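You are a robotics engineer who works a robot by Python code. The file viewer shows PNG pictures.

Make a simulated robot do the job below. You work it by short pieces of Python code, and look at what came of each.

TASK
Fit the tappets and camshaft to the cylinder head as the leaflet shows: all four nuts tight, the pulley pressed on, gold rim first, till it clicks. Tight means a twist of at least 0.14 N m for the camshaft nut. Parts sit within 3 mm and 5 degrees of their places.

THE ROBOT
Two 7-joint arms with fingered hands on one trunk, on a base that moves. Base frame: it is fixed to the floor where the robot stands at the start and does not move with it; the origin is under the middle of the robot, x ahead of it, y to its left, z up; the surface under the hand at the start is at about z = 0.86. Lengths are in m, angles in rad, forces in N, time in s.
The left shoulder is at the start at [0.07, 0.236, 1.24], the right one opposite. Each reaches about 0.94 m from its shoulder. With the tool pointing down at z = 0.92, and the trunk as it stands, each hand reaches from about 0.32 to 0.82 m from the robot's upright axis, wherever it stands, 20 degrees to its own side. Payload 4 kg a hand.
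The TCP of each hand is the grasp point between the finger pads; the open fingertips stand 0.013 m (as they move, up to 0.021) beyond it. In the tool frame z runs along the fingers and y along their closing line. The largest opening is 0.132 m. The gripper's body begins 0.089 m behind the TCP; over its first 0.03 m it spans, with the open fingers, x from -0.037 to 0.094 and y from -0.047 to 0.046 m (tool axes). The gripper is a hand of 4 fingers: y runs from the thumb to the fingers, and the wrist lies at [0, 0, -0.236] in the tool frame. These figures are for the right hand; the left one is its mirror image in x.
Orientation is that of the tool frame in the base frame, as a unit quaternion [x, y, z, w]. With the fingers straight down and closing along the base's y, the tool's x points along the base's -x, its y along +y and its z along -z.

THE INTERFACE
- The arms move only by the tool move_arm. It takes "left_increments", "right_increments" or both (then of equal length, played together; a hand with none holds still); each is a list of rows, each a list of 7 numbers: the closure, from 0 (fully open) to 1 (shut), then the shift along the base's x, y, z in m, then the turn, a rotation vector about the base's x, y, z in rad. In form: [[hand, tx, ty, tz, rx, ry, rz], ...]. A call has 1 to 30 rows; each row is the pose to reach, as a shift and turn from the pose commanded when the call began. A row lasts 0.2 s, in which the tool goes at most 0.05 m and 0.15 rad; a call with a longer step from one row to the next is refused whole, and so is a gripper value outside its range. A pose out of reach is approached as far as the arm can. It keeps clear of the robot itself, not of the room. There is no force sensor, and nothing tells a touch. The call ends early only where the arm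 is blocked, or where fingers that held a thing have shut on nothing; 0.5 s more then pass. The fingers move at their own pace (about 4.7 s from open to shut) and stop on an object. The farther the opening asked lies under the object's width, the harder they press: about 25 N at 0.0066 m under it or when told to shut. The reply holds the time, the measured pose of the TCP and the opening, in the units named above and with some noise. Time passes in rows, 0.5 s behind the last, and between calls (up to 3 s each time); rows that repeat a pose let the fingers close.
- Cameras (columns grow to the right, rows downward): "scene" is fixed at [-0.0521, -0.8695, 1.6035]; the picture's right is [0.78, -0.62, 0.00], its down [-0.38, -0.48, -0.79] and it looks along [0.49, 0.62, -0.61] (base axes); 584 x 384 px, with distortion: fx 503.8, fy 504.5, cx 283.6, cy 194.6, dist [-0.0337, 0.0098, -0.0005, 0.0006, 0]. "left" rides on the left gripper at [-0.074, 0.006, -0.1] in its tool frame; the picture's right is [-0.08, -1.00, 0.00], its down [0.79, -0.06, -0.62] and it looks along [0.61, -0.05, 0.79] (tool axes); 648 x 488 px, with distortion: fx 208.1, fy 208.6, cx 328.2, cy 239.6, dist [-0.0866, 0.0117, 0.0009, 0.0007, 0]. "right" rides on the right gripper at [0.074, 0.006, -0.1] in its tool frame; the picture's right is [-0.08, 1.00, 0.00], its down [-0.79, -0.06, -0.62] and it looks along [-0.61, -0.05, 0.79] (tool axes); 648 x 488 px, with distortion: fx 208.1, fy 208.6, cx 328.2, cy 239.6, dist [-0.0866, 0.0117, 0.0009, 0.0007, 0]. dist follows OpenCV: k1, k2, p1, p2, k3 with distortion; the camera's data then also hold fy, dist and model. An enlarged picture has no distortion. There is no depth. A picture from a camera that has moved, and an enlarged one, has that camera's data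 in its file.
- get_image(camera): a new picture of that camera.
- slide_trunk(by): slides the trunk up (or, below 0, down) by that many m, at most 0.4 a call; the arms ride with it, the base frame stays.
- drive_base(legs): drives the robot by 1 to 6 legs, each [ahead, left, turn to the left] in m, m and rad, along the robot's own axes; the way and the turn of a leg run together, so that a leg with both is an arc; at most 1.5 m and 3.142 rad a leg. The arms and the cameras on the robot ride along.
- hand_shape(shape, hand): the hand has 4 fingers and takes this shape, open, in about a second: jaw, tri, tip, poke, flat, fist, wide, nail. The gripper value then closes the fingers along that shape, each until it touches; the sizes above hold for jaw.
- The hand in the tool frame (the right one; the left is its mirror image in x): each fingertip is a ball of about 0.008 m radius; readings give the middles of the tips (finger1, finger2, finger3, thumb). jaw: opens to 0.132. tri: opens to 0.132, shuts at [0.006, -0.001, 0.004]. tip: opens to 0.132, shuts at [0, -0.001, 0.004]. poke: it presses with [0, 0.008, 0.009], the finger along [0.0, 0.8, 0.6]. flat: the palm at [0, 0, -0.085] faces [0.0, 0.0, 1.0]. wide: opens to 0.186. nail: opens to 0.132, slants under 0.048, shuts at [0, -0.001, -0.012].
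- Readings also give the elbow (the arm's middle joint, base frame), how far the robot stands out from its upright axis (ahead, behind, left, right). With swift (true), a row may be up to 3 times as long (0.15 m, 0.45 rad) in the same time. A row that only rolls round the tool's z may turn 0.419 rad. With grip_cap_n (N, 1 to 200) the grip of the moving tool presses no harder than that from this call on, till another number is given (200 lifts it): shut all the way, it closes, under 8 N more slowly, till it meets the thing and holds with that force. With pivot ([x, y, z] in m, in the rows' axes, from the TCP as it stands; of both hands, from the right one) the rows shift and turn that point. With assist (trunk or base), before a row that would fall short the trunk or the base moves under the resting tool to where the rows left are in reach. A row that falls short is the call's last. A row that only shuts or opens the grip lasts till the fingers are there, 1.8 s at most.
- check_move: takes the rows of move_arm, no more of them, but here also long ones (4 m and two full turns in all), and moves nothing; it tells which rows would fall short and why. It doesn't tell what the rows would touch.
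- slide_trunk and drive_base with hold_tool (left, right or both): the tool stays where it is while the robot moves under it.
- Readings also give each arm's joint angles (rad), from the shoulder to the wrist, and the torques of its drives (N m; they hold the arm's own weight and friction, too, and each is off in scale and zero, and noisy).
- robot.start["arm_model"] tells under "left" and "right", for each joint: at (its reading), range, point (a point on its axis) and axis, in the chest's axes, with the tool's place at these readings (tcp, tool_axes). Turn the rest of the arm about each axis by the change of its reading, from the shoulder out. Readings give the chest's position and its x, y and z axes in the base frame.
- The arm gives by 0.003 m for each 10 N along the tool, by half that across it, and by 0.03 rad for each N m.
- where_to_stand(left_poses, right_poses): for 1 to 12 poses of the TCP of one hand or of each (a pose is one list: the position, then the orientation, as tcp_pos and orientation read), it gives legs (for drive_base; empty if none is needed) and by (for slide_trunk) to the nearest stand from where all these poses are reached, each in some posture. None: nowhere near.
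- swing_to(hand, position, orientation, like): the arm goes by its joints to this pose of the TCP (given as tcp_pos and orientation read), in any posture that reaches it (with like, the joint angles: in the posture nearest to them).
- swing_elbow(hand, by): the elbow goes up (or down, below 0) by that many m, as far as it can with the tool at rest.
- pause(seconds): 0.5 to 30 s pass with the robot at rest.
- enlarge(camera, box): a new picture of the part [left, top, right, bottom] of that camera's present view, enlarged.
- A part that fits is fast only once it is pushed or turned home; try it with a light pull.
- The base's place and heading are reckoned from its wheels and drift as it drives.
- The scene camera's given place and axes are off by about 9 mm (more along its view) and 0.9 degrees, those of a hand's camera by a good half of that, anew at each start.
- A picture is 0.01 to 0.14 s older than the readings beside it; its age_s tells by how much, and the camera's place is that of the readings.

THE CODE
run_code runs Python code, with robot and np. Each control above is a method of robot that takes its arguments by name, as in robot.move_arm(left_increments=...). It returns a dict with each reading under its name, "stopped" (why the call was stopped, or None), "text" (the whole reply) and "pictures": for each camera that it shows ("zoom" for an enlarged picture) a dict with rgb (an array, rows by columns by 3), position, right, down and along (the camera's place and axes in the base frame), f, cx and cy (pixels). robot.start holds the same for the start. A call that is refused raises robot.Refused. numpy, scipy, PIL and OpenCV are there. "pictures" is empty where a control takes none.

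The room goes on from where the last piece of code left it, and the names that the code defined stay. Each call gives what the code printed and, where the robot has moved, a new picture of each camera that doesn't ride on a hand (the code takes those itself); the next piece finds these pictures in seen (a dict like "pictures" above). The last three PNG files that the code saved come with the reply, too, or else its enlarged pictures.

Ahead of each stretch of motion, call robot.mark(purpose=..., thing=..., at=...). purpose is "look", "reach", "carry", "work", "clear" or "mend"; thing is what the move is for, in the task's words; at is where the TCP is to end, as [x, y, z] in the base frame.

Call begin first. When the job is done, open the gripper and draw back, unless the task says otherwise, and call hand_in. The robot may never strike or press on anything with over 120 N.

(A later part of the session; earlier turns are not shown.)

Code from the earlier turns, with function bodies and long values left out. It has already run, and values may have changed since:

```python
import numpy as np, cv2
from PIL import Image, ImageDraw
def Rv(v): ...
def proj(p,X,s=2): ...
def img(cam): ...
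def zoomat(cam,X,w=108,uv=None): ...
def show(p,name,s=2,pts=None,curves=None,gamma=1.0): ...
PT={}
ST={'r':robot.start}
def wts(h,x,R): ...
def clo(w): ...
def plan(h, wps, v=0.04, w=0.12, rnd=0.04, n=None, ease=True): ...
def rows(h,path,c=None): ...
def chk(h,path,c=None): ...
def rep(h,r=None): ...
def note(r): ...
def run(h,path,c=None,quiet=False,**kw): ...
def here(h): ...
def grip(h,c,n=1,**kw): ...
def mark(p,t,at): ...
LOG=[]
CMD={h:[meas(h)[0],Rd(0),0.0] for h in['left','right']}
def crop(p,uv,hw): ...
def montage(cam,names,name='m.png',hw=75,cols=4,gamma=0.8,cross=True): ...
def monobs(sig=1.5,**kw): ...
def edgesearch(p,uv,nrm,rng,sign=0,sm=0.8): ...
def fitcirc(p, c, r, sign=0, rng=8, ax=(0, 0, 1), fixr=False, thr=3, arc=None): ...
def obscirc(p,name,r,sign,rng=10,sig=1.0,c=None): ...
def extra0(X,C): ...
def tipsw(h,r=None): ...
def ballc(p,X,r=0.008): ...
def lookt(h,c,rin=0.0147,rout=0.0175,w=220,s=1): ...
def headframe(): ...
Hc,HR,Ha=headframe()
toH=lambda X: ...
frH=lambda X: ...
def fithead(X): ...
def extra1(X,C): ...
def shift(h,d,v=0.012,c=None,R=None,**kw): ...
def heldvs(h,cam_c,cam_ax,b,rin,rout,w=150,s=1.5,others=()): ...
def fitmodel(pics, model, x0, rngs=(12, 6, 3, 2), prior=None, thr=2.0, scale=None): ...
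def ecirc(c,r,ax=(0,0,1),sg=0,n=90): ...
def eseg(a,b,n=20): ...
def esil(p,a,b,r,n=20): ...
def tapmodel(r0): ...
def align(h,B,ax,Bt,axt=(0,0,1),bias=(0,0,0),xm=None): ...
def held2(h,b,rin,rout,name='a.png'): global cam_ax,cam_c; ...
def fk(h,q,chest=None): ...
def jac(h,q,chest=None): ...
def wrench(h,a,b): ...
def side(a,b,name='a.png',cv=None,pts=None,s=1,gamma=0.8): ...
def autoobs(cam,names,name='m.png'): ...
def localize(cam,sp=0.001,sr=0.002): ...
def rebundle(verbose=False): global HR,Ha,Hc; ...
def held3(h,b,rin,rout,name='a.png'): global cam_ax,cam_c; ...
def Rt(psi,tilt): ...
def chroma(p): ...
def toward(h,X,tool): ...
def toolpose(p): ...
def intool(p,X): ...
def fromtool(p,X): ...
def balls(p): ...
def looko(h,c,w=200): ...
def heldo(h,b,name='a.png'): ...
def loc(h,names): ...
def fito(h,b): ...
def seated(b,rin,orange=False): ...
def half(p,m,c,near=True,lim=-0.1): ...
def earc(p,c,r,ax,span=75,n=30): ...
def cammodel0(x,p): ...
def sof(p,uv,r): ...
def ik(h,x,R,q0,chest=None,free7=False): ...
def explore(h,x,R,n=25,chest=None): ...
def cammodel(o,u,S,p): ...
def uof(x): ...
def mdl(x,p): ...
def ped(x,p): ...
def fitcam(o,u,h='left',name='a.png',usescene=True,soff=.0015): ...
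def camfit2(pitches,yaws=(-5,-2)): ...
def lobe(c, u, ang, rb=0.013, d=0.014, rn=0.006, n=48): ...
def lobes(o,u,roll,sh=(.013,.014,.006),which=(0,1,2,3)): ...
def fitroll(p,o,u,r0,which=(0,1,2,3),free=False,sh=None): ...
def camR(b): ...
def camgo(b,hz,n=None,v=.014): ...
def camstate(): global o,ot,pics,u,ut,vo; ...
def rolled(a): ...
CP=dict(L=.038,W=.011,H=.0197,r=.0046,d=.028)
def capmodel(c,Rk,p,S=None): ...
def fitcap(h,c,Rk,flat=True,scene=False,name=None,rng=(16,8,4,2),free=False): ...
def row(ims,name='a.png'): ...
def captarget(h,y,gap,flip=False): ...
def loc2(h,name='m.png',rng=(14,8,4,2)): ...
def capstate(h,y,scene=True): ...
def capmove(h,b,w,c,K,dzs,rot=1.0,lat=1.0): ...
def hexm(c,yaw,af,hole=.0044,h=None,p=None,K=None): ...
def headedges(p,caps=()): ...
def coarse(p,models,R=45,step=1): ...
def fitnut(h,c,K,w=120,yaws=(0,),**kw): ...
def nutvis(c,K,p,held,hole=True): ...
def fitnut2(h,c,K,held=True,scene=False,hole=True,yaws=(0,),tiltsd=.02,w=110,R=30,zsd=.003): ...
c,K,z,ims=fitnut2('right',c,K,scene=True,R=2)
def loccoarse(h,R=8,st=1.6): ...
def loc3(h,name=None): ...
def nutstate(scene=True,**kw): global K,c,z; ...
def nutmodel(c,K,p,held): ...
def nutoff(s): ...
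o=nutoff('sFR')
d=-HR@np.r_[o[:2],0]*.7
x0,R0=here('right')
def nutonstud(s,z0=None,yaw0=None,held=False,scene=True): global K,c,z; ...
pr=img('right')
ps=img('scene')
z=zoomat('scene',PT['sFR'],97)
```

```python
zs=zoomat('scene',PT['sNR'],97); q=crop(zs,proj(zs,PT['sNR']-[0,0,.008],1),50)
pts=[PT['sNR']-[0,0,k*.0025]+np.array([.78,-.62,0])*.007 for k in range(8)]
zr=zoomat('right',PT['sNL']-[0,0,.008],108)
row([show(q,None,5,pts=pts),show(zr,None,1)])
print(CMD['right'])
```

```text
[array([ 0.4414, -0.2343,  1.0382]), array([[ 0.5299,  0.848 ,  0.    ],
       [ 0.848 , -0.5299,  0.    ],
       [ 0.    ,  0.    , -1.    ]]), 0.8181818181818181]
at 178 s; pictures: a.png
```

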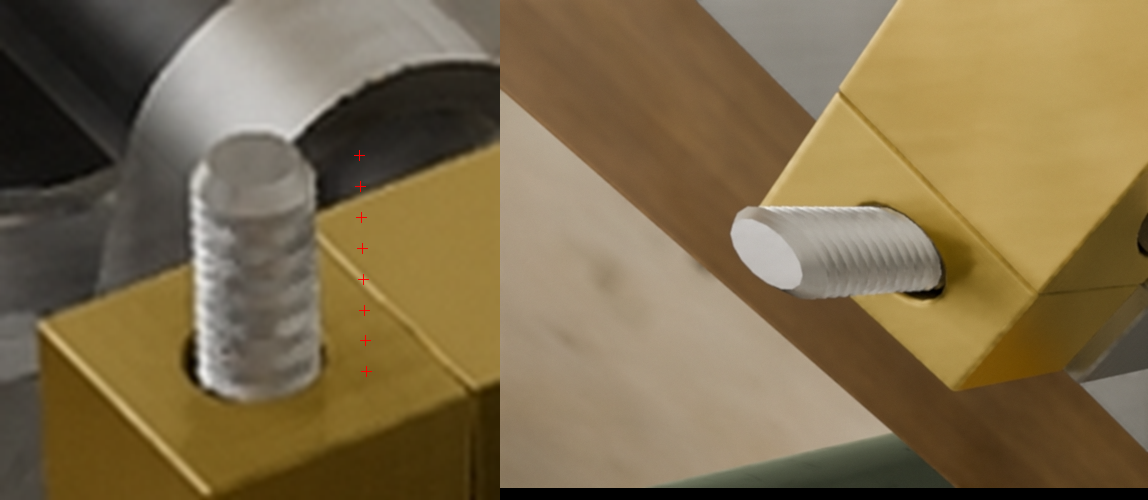

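```python
mark('reach','camshaft nut',CMD['right'][0]-[0,0,.011])
r=robot.hand_shape(shape='tip',hand='right'); note(r); CMD['right'][2]=0; rep('right')
r=grip('right',clo(.024),3)
loc3('right'); nutonstud('sFR',.066,28)
p=zoomat('right',PT['sFR'],160); b=balls(p); print(b); show(p,'b.png',1.5,gamma=.7)
```

```text
right t 178.4 tcp [ 0.4394 -0.2333  1.0393] err mm [-2.   1.   1.1] rot mrad [0. 0. 3.] yaw -121.8 w 0.1266 stop None
   q [-0.654  2.428  0.785  2.194 -1.103  0.463 -2.834] tau [12.61  4.49  6.32 -3.6  -0.02  0.02 -0.08] chest 1.2402
   tips [[0.0229, 0.1024, -0.0124], [0.0004, 0.0717, 0.0059], [-0.0228, 0.1003, -0.0105], [0.0003, -0.0725, 0.0037]]
TEXT: ["right joints allow a turn about the tool's z of: [5.76, -0.175]"]
right t 181.4 tcp [ 0.4394 -0.2333  1.0393] err mm [-2.   1.   1.1] rot mrad [0. 0. 3.] yaw -121.8 w 0.0235 stop None
   q [-0.654  2.428  0.785  2.194 -1.103  0.463 -2.834] tau [12.74  4.47  6.42 -3.7  -0.01 -0.02 -0.11] chest 1.2402
   tips [[0.0228, 0.1005, -0.0117], [0.0002, 0.0186, 0.0054], [-0.023, 0.1036, -0.0126], [-0.0001, -0.0219, 0.0042]]
view corr [-0.3  4.4  1.1  0.5  0.9  1.7] (553, 862)
nut H [ 28.02 -62.07  66.01] yaw 28.6 tilt [0.3 0.2] (231, 296) in tool [ 0.2 -0.2 13.2]
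[array([[ 0.454 , -0.2477,  1.0401],
       [ 0.4528, -0.2475,  1.0403],
       [ 0.4516, -0.247 ,  1.0404],
       [ 0.4504, -0.2464,  1.0404],
       [ 0.4494, -0.2457,  1.0403],
       [ 0.4484, -0.2449,  1.0401],
       [ 0.4476, -0.244 ,  1.0397],
       [ 0.447 , -0.2429,  1.0393],
       [ 0.4465, -0.2419,  1.0387],
       [ 0.4462, -0.2408,  1.0381],
       [ 0.4461, -0.2397,  1.0374],
       [ 0.4462, -0.2386,  1.0367],
       [ 0.4465, -0.2376,  1.036 ],
       [ 0.447 , -0.2367,  1.0352],
       [ 0.4476, -0.2359,  1.0345],
       [ 0.4484, -0.2352,  1.0338],
       [ 0.4494, -0.2346,  1.0331],
       [ 0.4504, -0.2342,  1.0325],
       [ 0.4516, -0.2339,  1.032 ],
       [ 0.4528, -0.2338,  1.0315],
       [ 0.454 , -0.2339,  1.0312],
       [ 0.4553, -0.2342,  1.031 ],
       [ 0.4565, -0.2346,  1.0309],
       [ 0.4576, -0.2352,  1.0309],
       [ 0.4587, -0.2359,  1.031 ],
       [ 0.4596, -0.2368,  1.0313],
       [ 0.4604, -0.2377,  1.0316],
       [ 0.4611, -0.2387,  1.0321],
       [ 0.4616, -0.2398,  1.0326],
       [ 0.4618, -0.2409,  1.0332],
       [ 0.4619, -0.242 ,  1.0339],
       [ 0.4618, -0.243 ,  1.0346],
       [ 0.4616, -0.244 ,  1.0354],
       [ 0.4611, -0.245 ,  1.0361],
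       [ 0.4604, -0.2458,  1.0369],
       [ 0.4596, -0.2465,  1.0376],
       [ 0.4587, -0.2471,  1.0382],
       [ 0.4576, -0.2475,  1.0388],
       [ 0.4565, -0.2477,  1.0393],
       [ 0.4553, -0.2478,  1.0398]]), array([[ 0.4196, -0.2281,  1.0409],
       [ 0.4183, -0.2277,  1.0415],
       [ 0.4171, -0.2271,  1.042 ],
       [ 0.4159, -0.2263,  1.0424],
       [ 0.4148, -0.2253,  1.0426],
       [ 0.4138, -0.2242,  1.0427],
       [ 0.4129, -0.223 ,  1.0427],
       [ 0.4123, -0.2216,  1.0425],
       [ 0.4118, -0.2203,  1.0422],
       [ 0.4115, -0.2189,  1.0418],
       [ 0.4114, -0.2175,  1.0412],
       [ 0.4115, -0.2162,  1.0405],
       [ 0.4118, -0.2149,  1.0398],
       [ 0.4123, -0.2138,  1.0389],
       [ 0.4129, -0.2128,  1.038 ],
       [ 0.4138, -0.212 ,  1.0371],
       [ 0.4148, -0.2113,  1.0362],
       [ 0.4159, -0.2109,  1.0353],
       [ 0.4171, -0.2107,  1.0345],
       [ 0.4183, -0.2106,  1.0337],
       [ 0.4196, -0.2108,  1.0329],
       [ 0.4209, -0.2113,  1.0323],
       [ 0.4222, -0.2119,  1.0318],
       [ 0.4233, -0.2127,  1.0314],
       [ 0.4245, -0.2136,  1.0312],
       [ 0.4254, -0.2148,  1.0311],
       [ 0.4263, -0.216 ,  1.0311],
       [ 0.427 , -0.2173,  1.0313],
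       [ 0.4274, -0.2187,  1.0316],
       [ 0.4277, -0.2201,  1.0321],
       [ 0.4279, -0.2214,  1.0326],
       [ 0.4277, -0.2228,  1.0333],
       [ 0.4274, -0.224 ,  1.0341],
       [ 0.427 , -0.2251,  1.0349],
       [ 0.4263, -0.2261,  1.0358],
       [ 0.4254, -0.227 ,  1.0367],
       [ 0.4245, -0.2276,  1.0376],
       [ 0.4233, -0.2281,  1.0385],
       [ 0.4222, -0.2283,  1.0394],
       [ 0.4209, -0.2283,  1.0402]])]
at 181 s; pictures: scene, a.png, b.png
```

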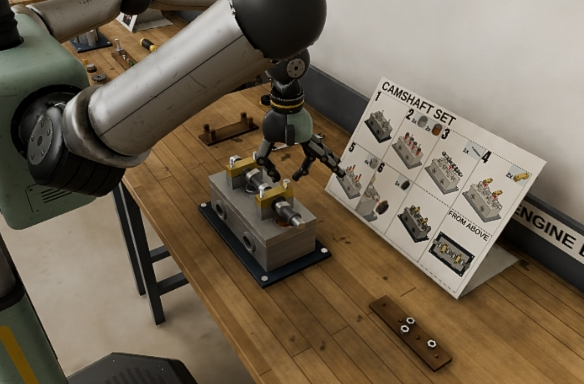

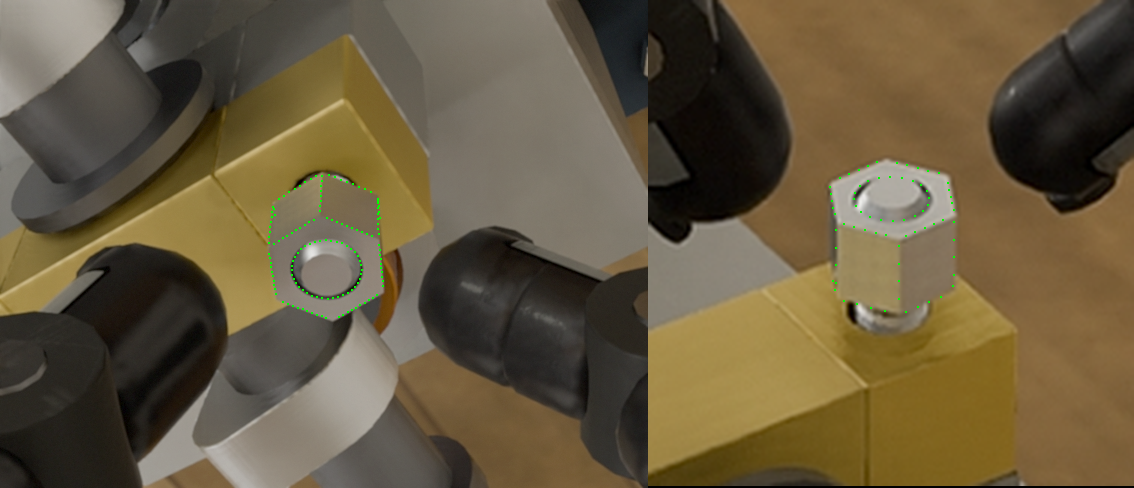

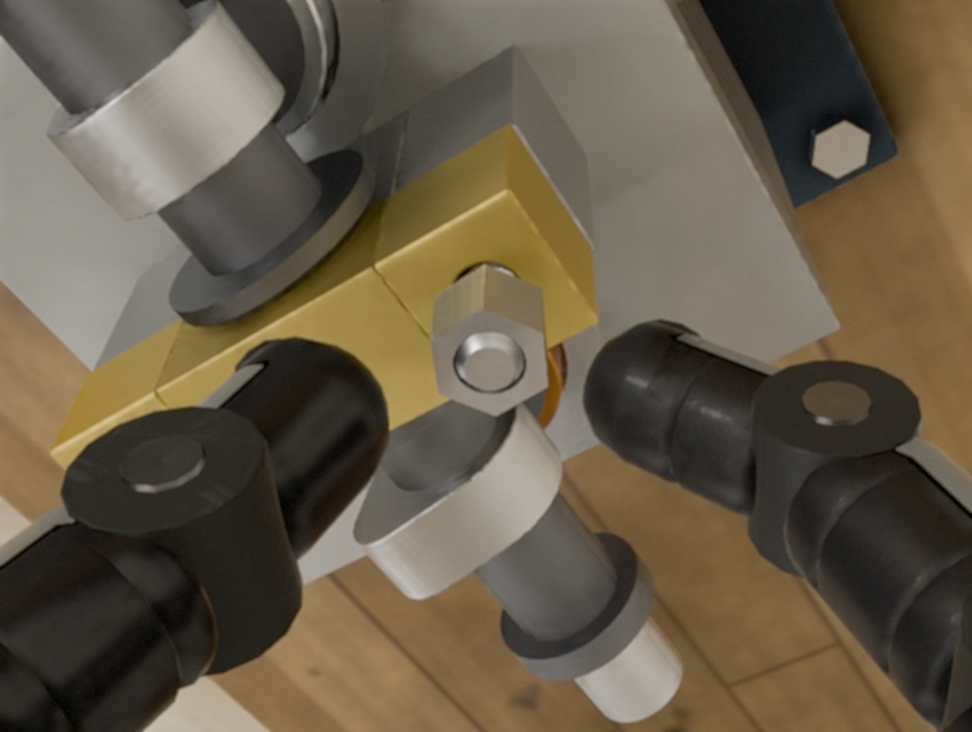

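```python
x,R=here('right'); d=R@np.array([.0005,.0003,.0115])
path=plan('right',[(x+d,R)],v=.006)
r=run('right',path+[path[-1]]*3,[clo(.024)]*(len(path)-1)+[clo(.02)]+[clo(.0095)]*3,grip_cap_n=200)
loc3('right'); nutonstud('sFR',.066,28,held=True)
x,R=here('right')
try: print(chk('right',[(x-[0,0,.0001*k],Rv([0,0,-.41*k])@R) for k in range(1,14)]))
except Exception as e: print(e)
```

```text
TEXT: ["right joints allow a turn about the tool's z of: [5.76, -0.175]"]
right t 184.0 tcp [ 0.4396 -0.233   1.028 ] err mm [-2.3  1.   1.3] rot mrad [0. 0. 3.] yaw -121.8 w 0.0113 stop None
   q [-0.691  2.421  0.794  2.197 -1.105  0.428 -2.831] tau [13.34  4.36  6.25 -3.45  0.    0.16 -0.09] chest 1.2404
   tips [[0.0236, 0.0831, 0.001], [-0.0003, 0.0109, 0.0037], [-0.0231, 0.0896, -0.0013], [-0.0002, -0.0144, 0.003]]
view corr [-0.3  4.   1.1  1.7  0.1 -0.6] (514, 807)
nut H [ 28.03 -62.04  66.  ] yaw 28.6 tilt [-0.  -0.1] (89, 96) in tool [ 0.3 -0.2  1.2]
every row is in reach
at 184 s; pictures: scene, a.png
```

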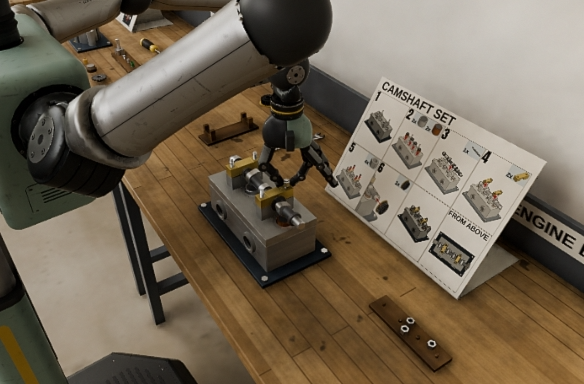

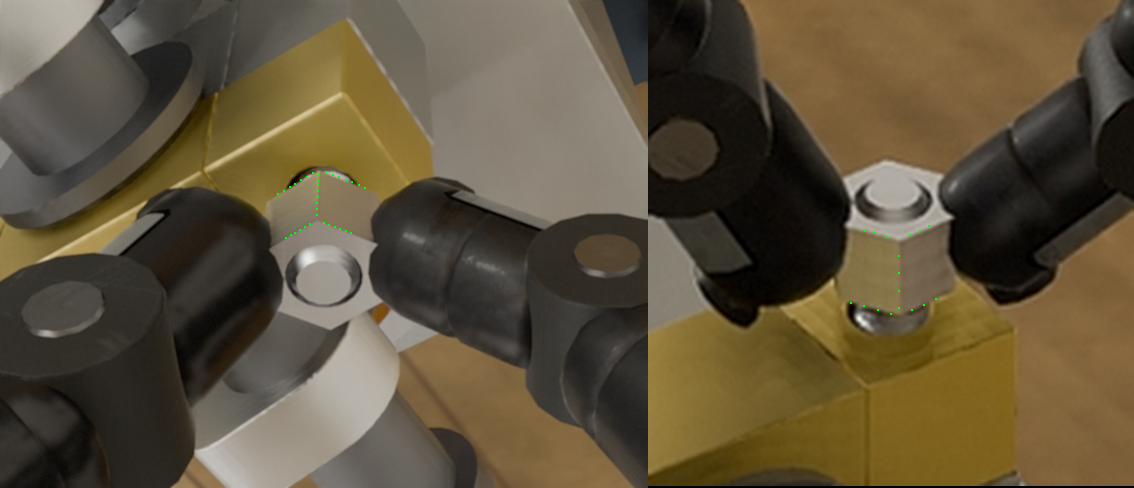

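```python
def rollpath(h,deg,dz=0,step=.40,dxy=None):
    x,R=here(h); n=int(np.ceil(abs(np.radians(deg))/step)); return [(x+np.array([0,0,dz])*k/n,Rv([0,0,np.radians(deg)*k/n])@R) for k in range(1,n+1)]
mark('work','camshaft nut',CMD['right'][0])
try: r=run('right',rollpath('right',-150,-.0006))
except robot.Refused as e:
    print(e); r=run('right',rollpath('right',-150))
loc3('right'); nutonstud('sFR',.066,28-150,held=True)
print(wrench('right',LOG[-3],LOG[-1]))
```

```text
TEXT: ["right joints allow a turn about the tool's z of: [3.142, -2.793]"]
right t 186.0 tcp [ 0.4395 -0.2329  1.0264] err mm [-2.4  1.1  0.3] rot mrad [ 0.  6. -2.] yaw 87.9 w 0.0113 stop None
   q [-0.806  2.358  0.951  2.182 -1.239  0.401 -0.236] tau [13.74  4.51  7.36 -4.63  0.16 -0.58 -0.04] chest 1.2387
   tips [[0.0238, 0.0778, 0.0043], [-0.0001, 0.0123, 0.0055], [-0.0226, 0.0781, 0.0046], [-0.0006, -0.0145, 0.0032]]
view corr [-0.1  1.2  0.6 -0.9 -0.1  1. ] (492, 657)
nut H [ 27.98 -62.    65.51] yaw -119.2 tilt [-0.3 -0.4] (93, 101) in tool [-0.   1.2  1.5]
[-1.78 -0.53 -1.86  0.15  0.15  0.07]
at 186 s; pictures: scene, a.png
```

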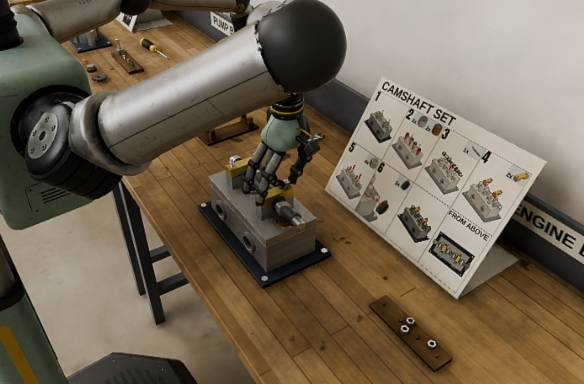

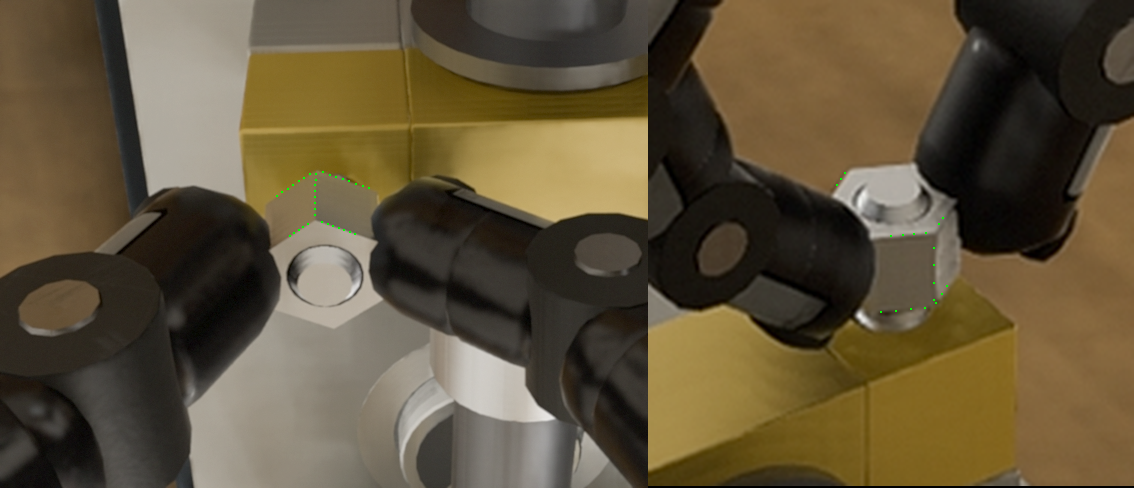

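```python
r=run('right',rollpath('right',-150,-.0002))
loc3('right'); nutonstud('sFR',.065,28-300,held=True); a=Image.open('a.png').copy()
r=grip('right',clo(.022),1)
loc3('right'); nutonstud('sFR',.065,28-300,held=False); a.save('b.png')
print(wrench('right',LOG[-1],LOG[-2]))
```

```text
TEXT: ["right joints allow a turn about the tool's z of: [0.524, -5.411]"]
right t 187.9 tcp [ 0.4392 -0.2322  1.0268] err mm [-2.7  1.8  0.9] rot mrad [ 4.  2. -0.] yaw -62.0 w 0.0108 stop None
   q [-0.778  2.368  0.913  2.187 -1.206  0.405  2.388] tau [14.22  3.61  6.21 -3.31 -0.88 -0.39 -0.03] chest 1.2398
   tips [[0.0238, 0.0778, 0.0043], [0.0, 0.0112, 0.0045], [-0.0226, 0.0781, 0.0046], [-0.0001, -0.0148, 0.0031]]
view corr [-0.6  3.9 -0.5 -2.   2.4  6.3] (336, 482)
nut H [ 28.26 -61.89  64.76] yaw 91.0 tilt [0.1 0.2] (90, 97) in tool [ 0.5 -0.5  1.9]
TEXT: ["right joints allow a turn about the tool's z of: [0.524, -5.411]"]
right t 189.4 tcp [ 0.4404 -0.2329  1.0253] err mm [-1.5  1.1 -0.6] rot mrad [1. 2. 3.] yaw -61.8 w 0.0219 stop None
   q [-0.778  2.368  0.911  2.187 -1.206  0.403  2.384] tau [13.32  4.54  6.8  -3.1   0.05  0.03 -0.12] chest 1.2398
   tips [[0.0229, 0.0964, -0.0079], [0.0002, 0.0195, 0.0053], [-0.0229, 0.0995, -0.0084], [-0.0002, -0.02, 0.0032]]
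view corr [-0.4  4.3 -0.5 -1.7  1.3 -1.4] (372, 500)
nut H [ 28.22 -61.94  64.73] yaw 90.4 tilt [0.1 0.6] (159, 185) in tool [1.3 0.3 1.4]
[ 1.24  4.02 -1.29 -0.25  0.53  0.09]
at 189 s; pictures: scene, a.png, b.png
```

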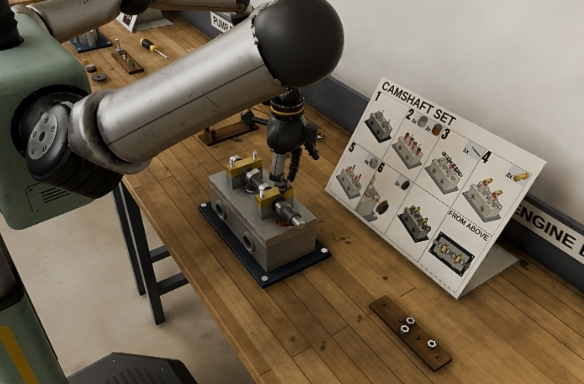

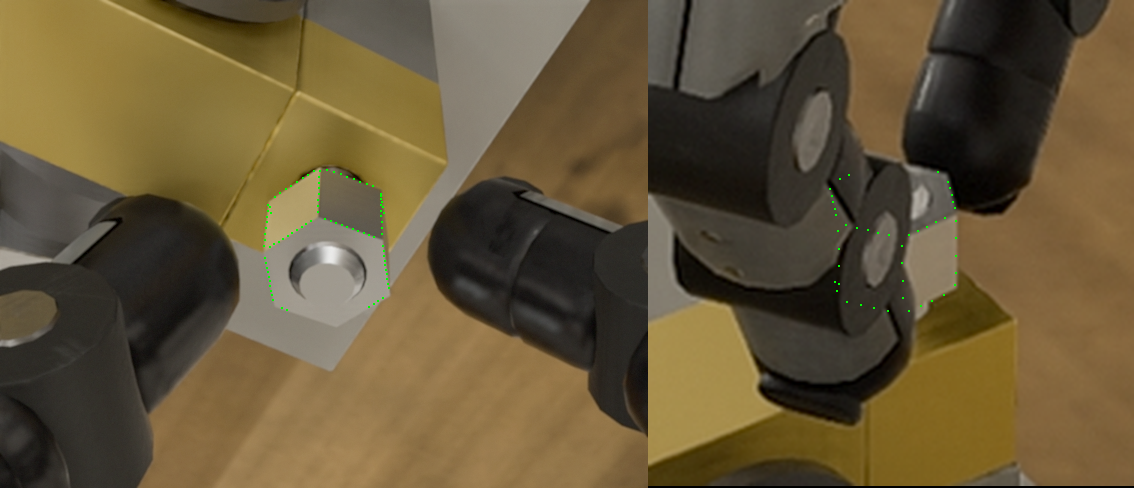

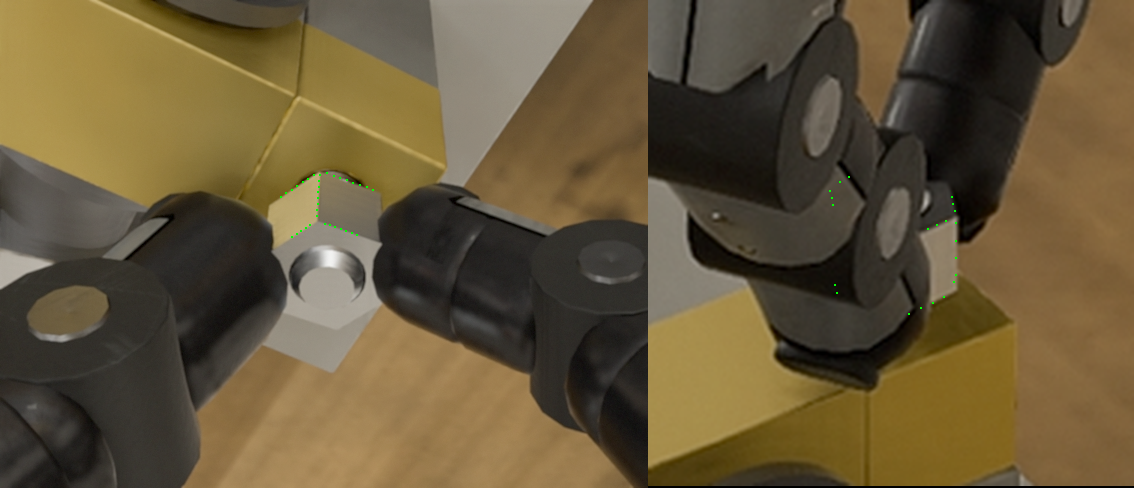

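```python
OPN=clo(.022); PIN=clo(.0095)
def stroke(h,back=300,fwd=300,dz=0,dz2=0,dxy=(0,0),pin=None,opn=True,quiet=True):
    x,R=here(h); P=[];C=[]
    if CMD[h][2]>OPN+.01: P.append((x,R)); C.append(OPN)
    d=np.r_[dxy,dz]; n=int(np.ceil(np.radians(abs(back))/.405))
    for k in range(1,n+1): P.append((x+d*k/n,Rv([0,0,np.radians(back)*k/n])@R)); C.append(OPN)
    x,R=P[-1]; P.append((x,R)); C.append(pin or PIN)
    n=int(np.ceil(np.radians(fwd)/.405))
    for k in range(1,n+1): P.append((x+np.array([0,0,dz2])*k/n,Rv([0,0,-np.radians(fwd)*k/n])@R)); C.append(pin or PIN)
    if opn: P.append(P[-1]); C.append(OPN)
    r=run(h,P,C,quiet=quiet); return r
r=stroke('right',dz=-.0005,dz2=-.0003,quiet=False)
loc3('right'); nutonstud('sFR',.064,30,held=False,scene=False)
```

```text
TEXT: ["right joints allow a turn about the tool's z of: [0.524, -5.411]"]
right t 197.1 tcp [ 0.4407 -0.2328  1.0251] err mm [-1.2  1.2  0. ] rot mrad [3. 5. 3.] yaw -61.8 w 0.0224 stop None
   q [-0.805  2.358  0.949  2.182 -1.237  0.4    2.379] tau [13.1   4.25  6.74 -3.05  0.08  0.01 -0.03] chest 1.2388
   tips [[0.0224, 0.0977, -0.0088], [0.0008, 0.0182, 0.0049], [-0.0229, 0.0984, -0.0091], [-0.0002, -0.02, 0.0032]]
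view corr [-0.4  3.9  0.9 -2.   0.8  1. ] (364, 509)
nut H [ 28.   -61.49  64.5 ] yaw 33.3 tilt [0.  0.5] (115, 116) in tool [ 1.8 -0.   1.6]
at 197 s; pictures: scene, a.png
```

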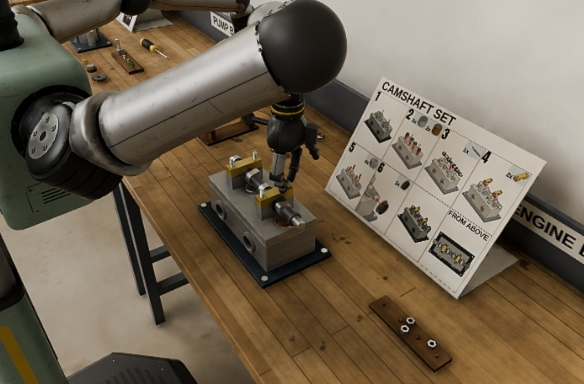

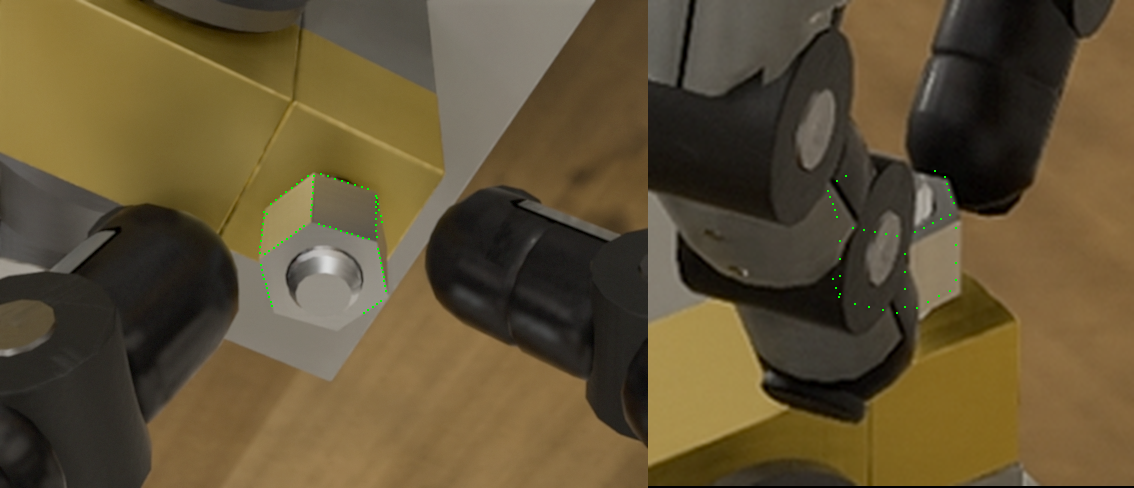

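```python
def nutz(s,z0,yaw0=None,held=False,h='right',name='a.png',rs=.0029):
    P=PT[s]; z=zoomat(h,P-[0,0,.008],108); hv=toolpose(z)[1][:,1] if held else None
    cand=[(hz,yw) for hz in z0+np.arange(-1.5,1.6,.5)*.001 for yw in range(0,60,4)]; ms=[]
    for hz,yw in cand:
        c_=np.r_[P[:2],Hc[2]+hz]; k_=Rv([0,0,np.radians(yw)]); C,T=nutmodel(c_,k_,z,hv); ok=nutvis(c_,k_,z,hv,False); ms.append([(C[ok],T[ok],0)])
    sc,i,duv=coarse(z,ms,3,2); hz,yw=cand[i]
    c_=np.r_[P[:2],Hc[2]+hz]; k_=Rv([0,0,np.radians(yw)]); ok=nutvis(c_,k_,z,hv,False)
    def mdl(x,p):
        C,T=nutmodel(np.r_[P[:2]+x[:2],Hc[2]+x[2]],Rv([0,0,x[3]]),p,hv); return [(C[ok],T[ok],0),ecirc(P+np.r_[x[:2],0],x[4],n=50)]
    x,k=fitmodel([z],mdl,[0,0,hz,np.radians(yw),rs],rngs=(6,4,2),prior=lambda x:np.r_[x[:2]/.0001,(x[4]-rs)/.00005],scale=[1e-3]*3+[.05,1e-3],thr=1.0)
    c=np.r_[P[:2]+x[:2],Hc[2]+x[2]]; it=intool(z,c)
    print(s,'nut top',round(x[2]*1000,2),'dxy',(x[:2]*1000).round(2),'yaw',round(np.degrees(x[3])%60,1),'r',round(x[4]*1000,2),k,'in tool',(it*1000).round(1),'tcp zH',round((toolpose(z)[0][2]-Hc[2])*1000,1))
    zs=zoomat('scene',P,97)
    row([show(z,None,1,curves=[m[0] for m in mdl(x,z)],gamma=.7),show(crop(zs,proj(zs,P-[0,0,.009],1),61),None,4,curves=[nutmodel(c,Rv([0,0,x[3]]),zs,hv)[0][nutvis(c,Rv([0,0,x[3]]),zs,None,False)][::2]],gamma=.8)],name)
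    return x[2],np.degrees(x[3])%60,it
nutz('sFR',.064)
```

```text
sFR nut top 64.12 dxy [0.16 0.23] yaw 33.2 r 2.98 (156, 162) in tool [ 1.5 -0.1  1.9] tcp zH 66.1
at 197 s; pictures: a.png
```

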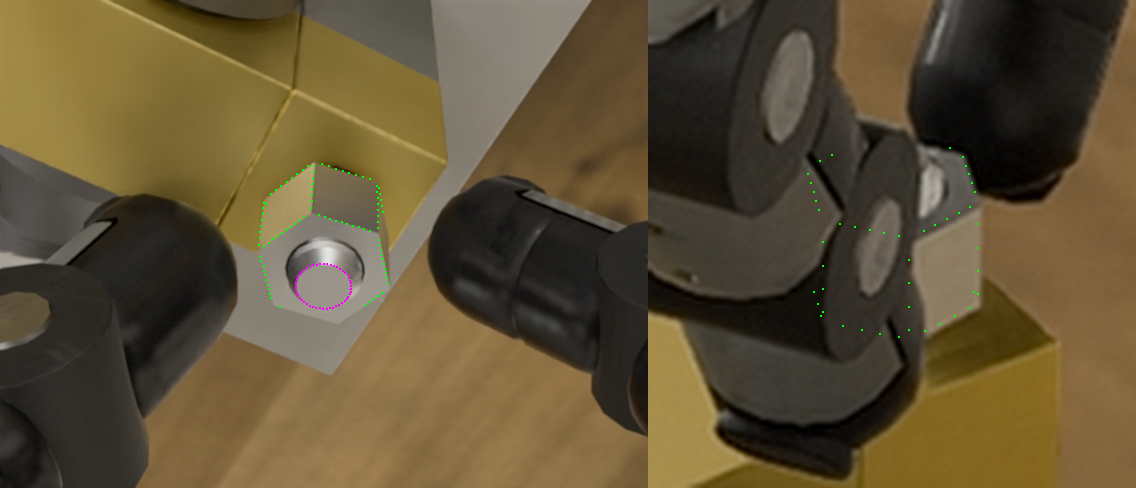

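```python
r=stroke('right',dz=-.0006,dxy=(-.0003,.0004))
loc3('right'); zt,yw,it=nutz('sFR',.063)
assert zt<.0635 and not r['stopped']
r=stroke('right',quiet=False)
loc3('right'); zt,yw,it=nutz('sFR',.062,name='b.png')
```

```text
TEXT: ["right joints allow a turn about the tool's z of: [0.524, -5.411]"]
view corr [-0.8  3.9  1.   0.9 -0.1  0.6] (382, 464)
sFR nut top 63.09 dxy [ 0.03 -0.02] yaw 33.8 r 2.98 (141, 149) in tool [ 0.7 -0.   2.5] tcp zH 65.6
TEXT: ["right joints allow a turn about the tool's z of: [0.524, -5.411]"]
right t 212.3 tcp [ 0.4404 -0.2327  1.0261] err mm [-1.2  0.9  1.6] rot mrad [0. 4. 7.] yaw -61.6 w 0.0217 stop None
   q [-0.813  2.354  0.96   2.182 -1.246  0.396  2.375] tau [13.35  3.89  6.8  -3.    0.06  0.03 -0.07] chest 1.2377
   tips [[0.0228, 0.0965, -0.0082], [-0.0002, 0.0189, 0.0047], [-0.0225, 0.0999, -0.0094], [-0.0002, -0.02, 0.0032]]
view corr [-1.5  4.9  2.1 -0.1 -1.   2.9] (412, 477)
sFR nut top 61.97 dxy [ 0.07 -0.06] yaw 35.2 r 2.99 (153, 164) in tool [1.  0.1 3.9] tcp zH 65.8
at 212 s; pictures: scene, a.png, b.png
```

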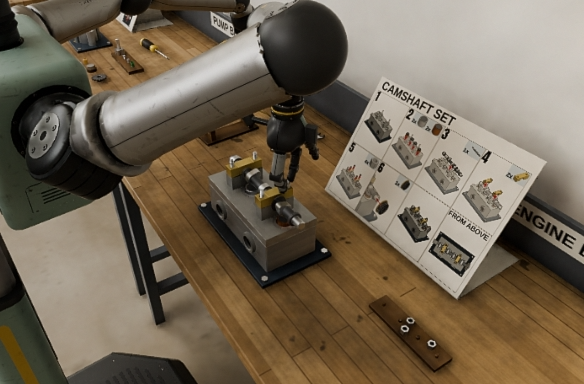

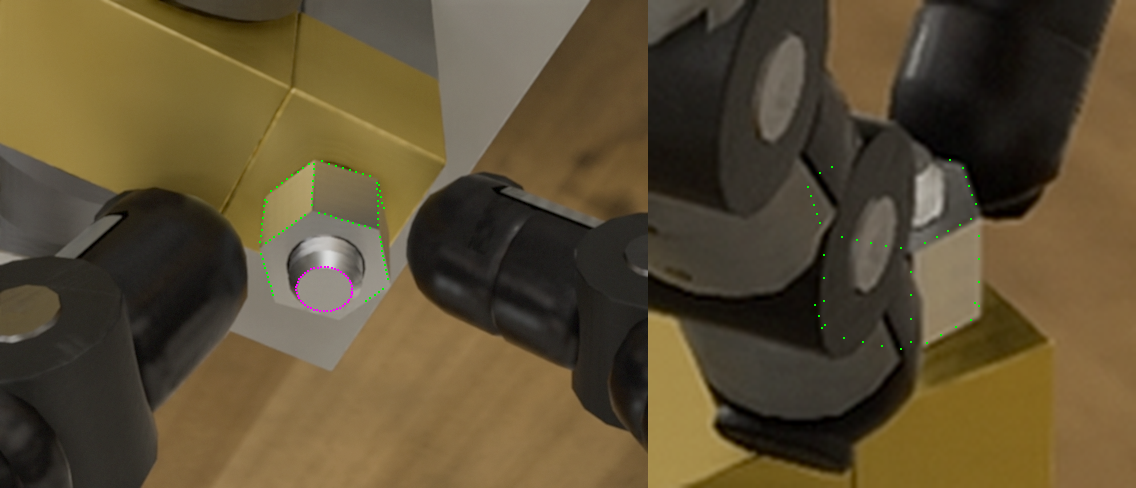

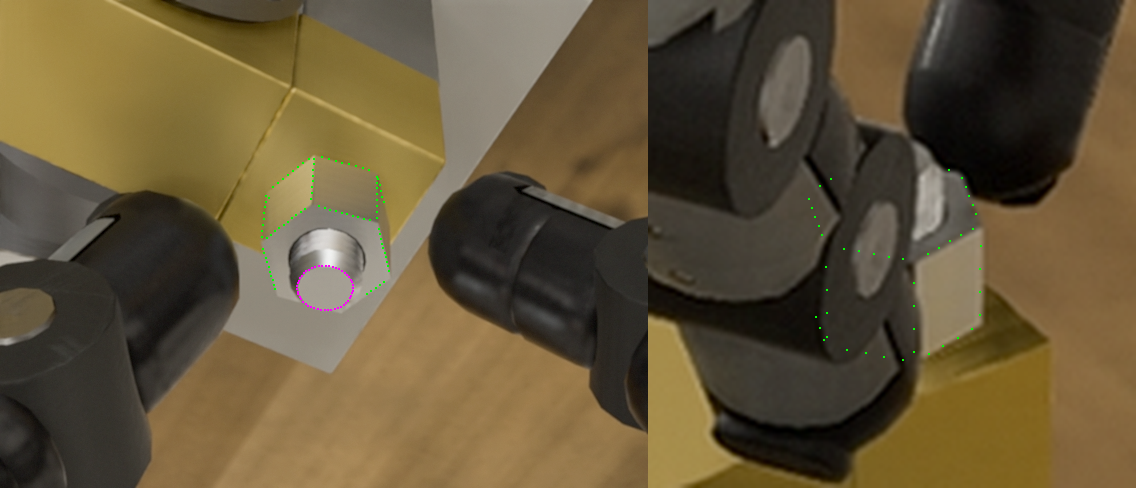

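```python
FULL=clo(.005)
r=stroke('right',back=305,fwd=0,dz=-.0006,pin=FULL,opn=False,quiet=False)
loc3('right'); zt,yw,it=nutz('sFR',.062,held=True)
zs=zoomat('scene',PT['sFR'],97); show(zs,'b.png',2,gamma=.7)
```

```text
TEXT: ["right joints allow a turn about the tool's z of: [5.934, 0.0]"]
right t 217.0 tcp [ 0.4443 -0.2258  1.0295] err mm [2.7 7.8 5.6] rot mrad [  7. -12.   6.] yaw -116.7 w 0.0101 stop None
   q [-0.661  2.449  0.749  2.196 -1.045  0.433 -2.906] tau [10.25  4.15  0.85  0.13 -3.91  0.98 -0.1 ] chest 1.2399
   tips [[0.023, 0.0848, 0.0001], [0.0001, 0.0053, 0.0024], [-0.0231, 0.0876, -0.0009], [-0.0001, -0.0092, 0.0004]]
view corr [0.2 4.  1.9 1.5 0.5 0.3] (556, 766)
sFR nut top 62.01 dxy [ 0.09 -0.22] yaw 43.3 r 2.95 (58, 66) in tool [-7.9 -1.6  6.4] tcp zH 68.5
at 217 s; pictures: scene, a.png, b.png
```

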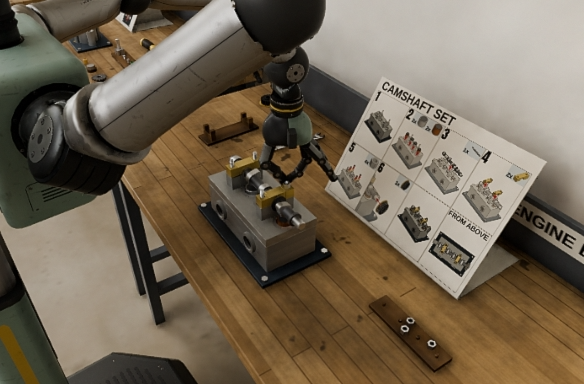

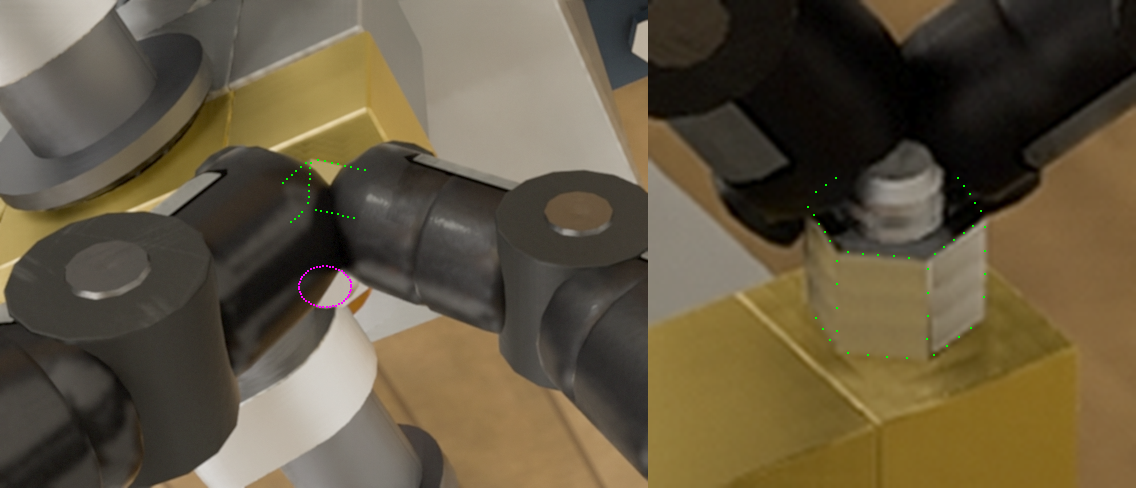

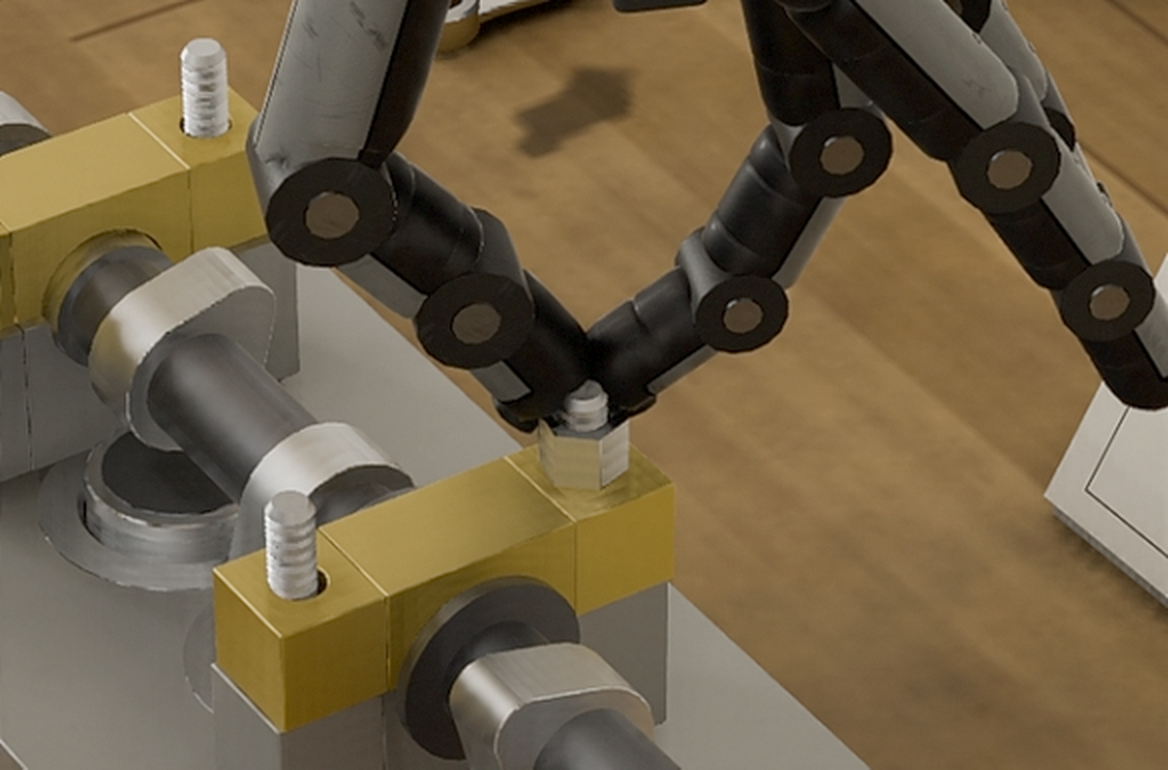

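```python
mark('mend','camshaft nut',CMD['right'][0])
r=grip('right',OPN,1); print(wrench('right',LOG[-1],LOG[-2]))
loc3('right'); zt,yw,it=nutz('sFR',.062)
zs=zoomat('scene',PT['sFR'],97); p=img('right'); T=fromtool(p,np.array(ST['r']['right_fingertips']))
show(zs,'b.png',2,gamma=.7,curves=[ballc(zs,T[1],.0082),ballc(zs,T[3],.0095)])
```

```text
TEXT: ["right joints allow a turn about the tool's z of: [5.934, 0.0]"]
right t 218.1 tcp [ 0.4399 -0.233   1.0249] err mm [-1.7  0.6  1. ] rot mrad [ 2.  1. -1.] yaw -117.1 w 0.0227 stop None
   q [-0.663  2.447  0.742  2.197 -1.052  0.435 -2.908] tau [12.1   4.73  6.01 -2.84  0.25  0.   -0.05] chest 1.2388
   tips [[0.0233, 0.1036, -0.0122], [0.0006, 0.0196, 0.0059], [-0.0231, 0.1018, -0.011], [-0.0004, -0.0206, 0.0033]]
[ 8.26 12.39  0.8   0.16  0.22 -0.05]
view corr [-0.7  3.5  1.8  0.5  0.8  2. ] (345, 471)
sFR nut top 61.99 dxy [ 0.02 -0.03] yaw 43.1 r 3.0 (150, 165) in tool [ 0.4 -1.2  3.7] tcp zH 65.7
at 218 s; pictures: scene, a.png, b.png
```

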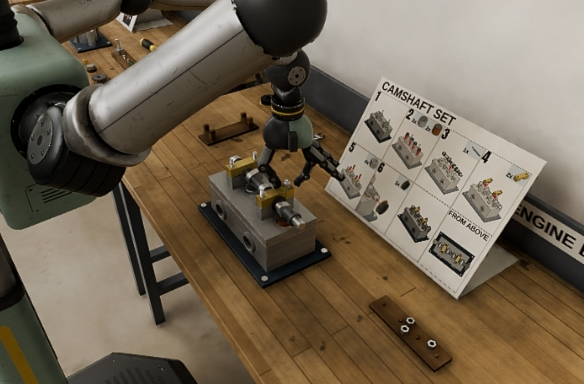

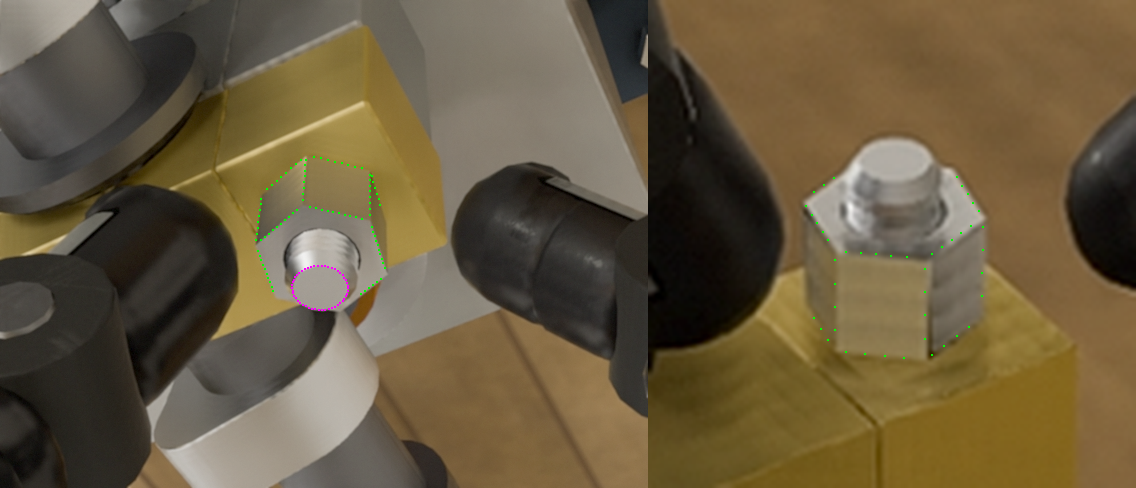

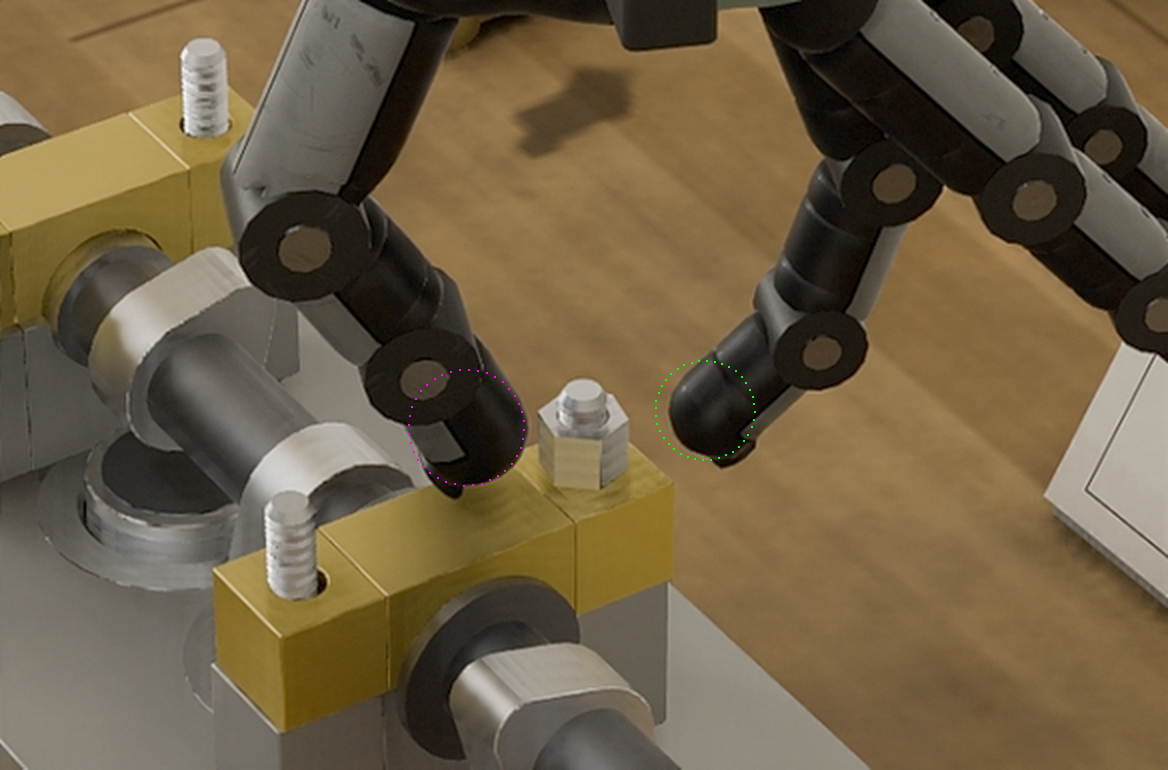

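```python
def taus(h,n=12):
    T=[]
    for i in range(n):
        r=robot.enlarge(camera='scene',box=[0,0,97,64]); T.append(r[h+'_joint torques'] if h+'_joint torques' in r else None)
    return T,r
T,r=taus('right',6); print(T); print(r['text'])
print([ (round(l['right_joint angles'][6],2),l['right_joint torques'][6]) for l in LOG[-25:]])
```

```text
[None, None, None, None, None, None]
5.85 times; it has an f, cx and cy of its own
[(-1.15, -0.08), (-1.15, -0.07), (-1.15, -0.05), (-1.15, -0.1), (-1.15, -0.04), (-1.14, -0.12), (-1.14, -0.08), (-1.15, -0.07), (-2.82, -0.06), (-2.83, -0.09), (-2.83, -0.1), (-2.83, -0.05), (-2.83, -0.1), (-2.83, -0.03), (-2.83, -0.08), (-2.83, -0.11), (-2.83, -0.09), (-0.24, -0.04), (2.39, -0.03), (2.38, -0.12), (2.38, -0.03), (2.39, -0.1), (2.38, -0.07), (-2.91, -0.1), (-2.91, -0.05)]
at 218 s; pictures: 1417_zoom.png, 1418_zoom.png, 1419_zoom.png
```

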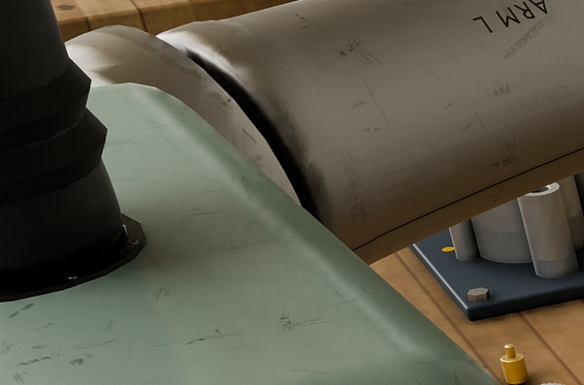

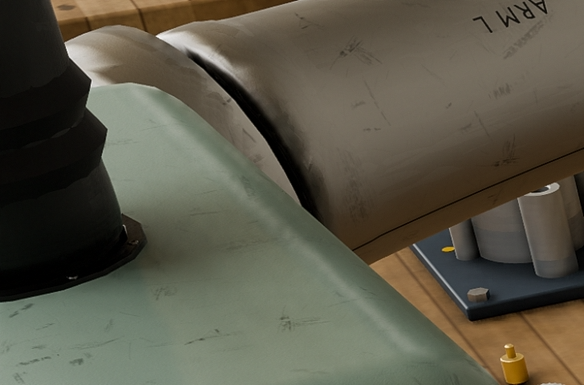

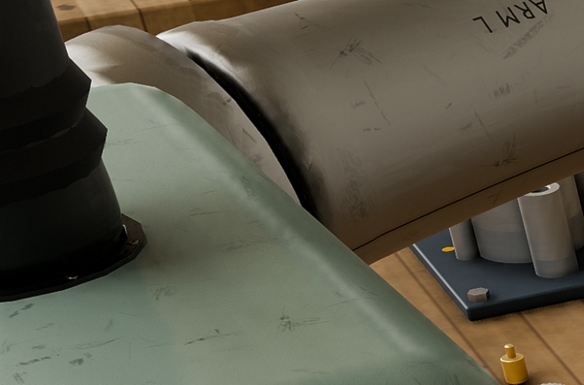

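```python
r=robot.get_image(camera='scene'); print(list(r.keys()), r['text'])
r=robot.check_move(right_increments=rows('right',[here('right')])); print(list(r.keys()), r['text'])
print(CP); t7=np.array([l['right_joint torques'][6] for l in LOG[-25:]]); print(t7.mean(),t7.std())
Image.new('RGB',(8,8)).save('a.png')
```

```text
['stopped', 'text', 'taken', 'pictures'] taken
['stopped', 'text', 'every row is in reach', 'right fingertips at the last pose, as now bent (base frame)', 'pictures'] every row is in reach
right fingertips at the last pose, as now bent (base frame): [[0.542, -0.259, 1.037], [0.458, -0.241, 1.019], [0.52, -0.299, 1.036], [0.421, -0.223, 1.022]]
{'L': 0.0379, 'W': 0.011, 'H': 0.0198, 'r': 0.00465, 'd': 0.028}
-0.07440000000000001 0.028011426240018553
at 218 s; pictures: scene, a.png
```

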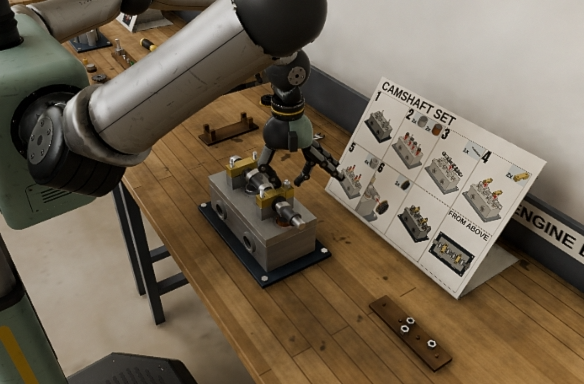

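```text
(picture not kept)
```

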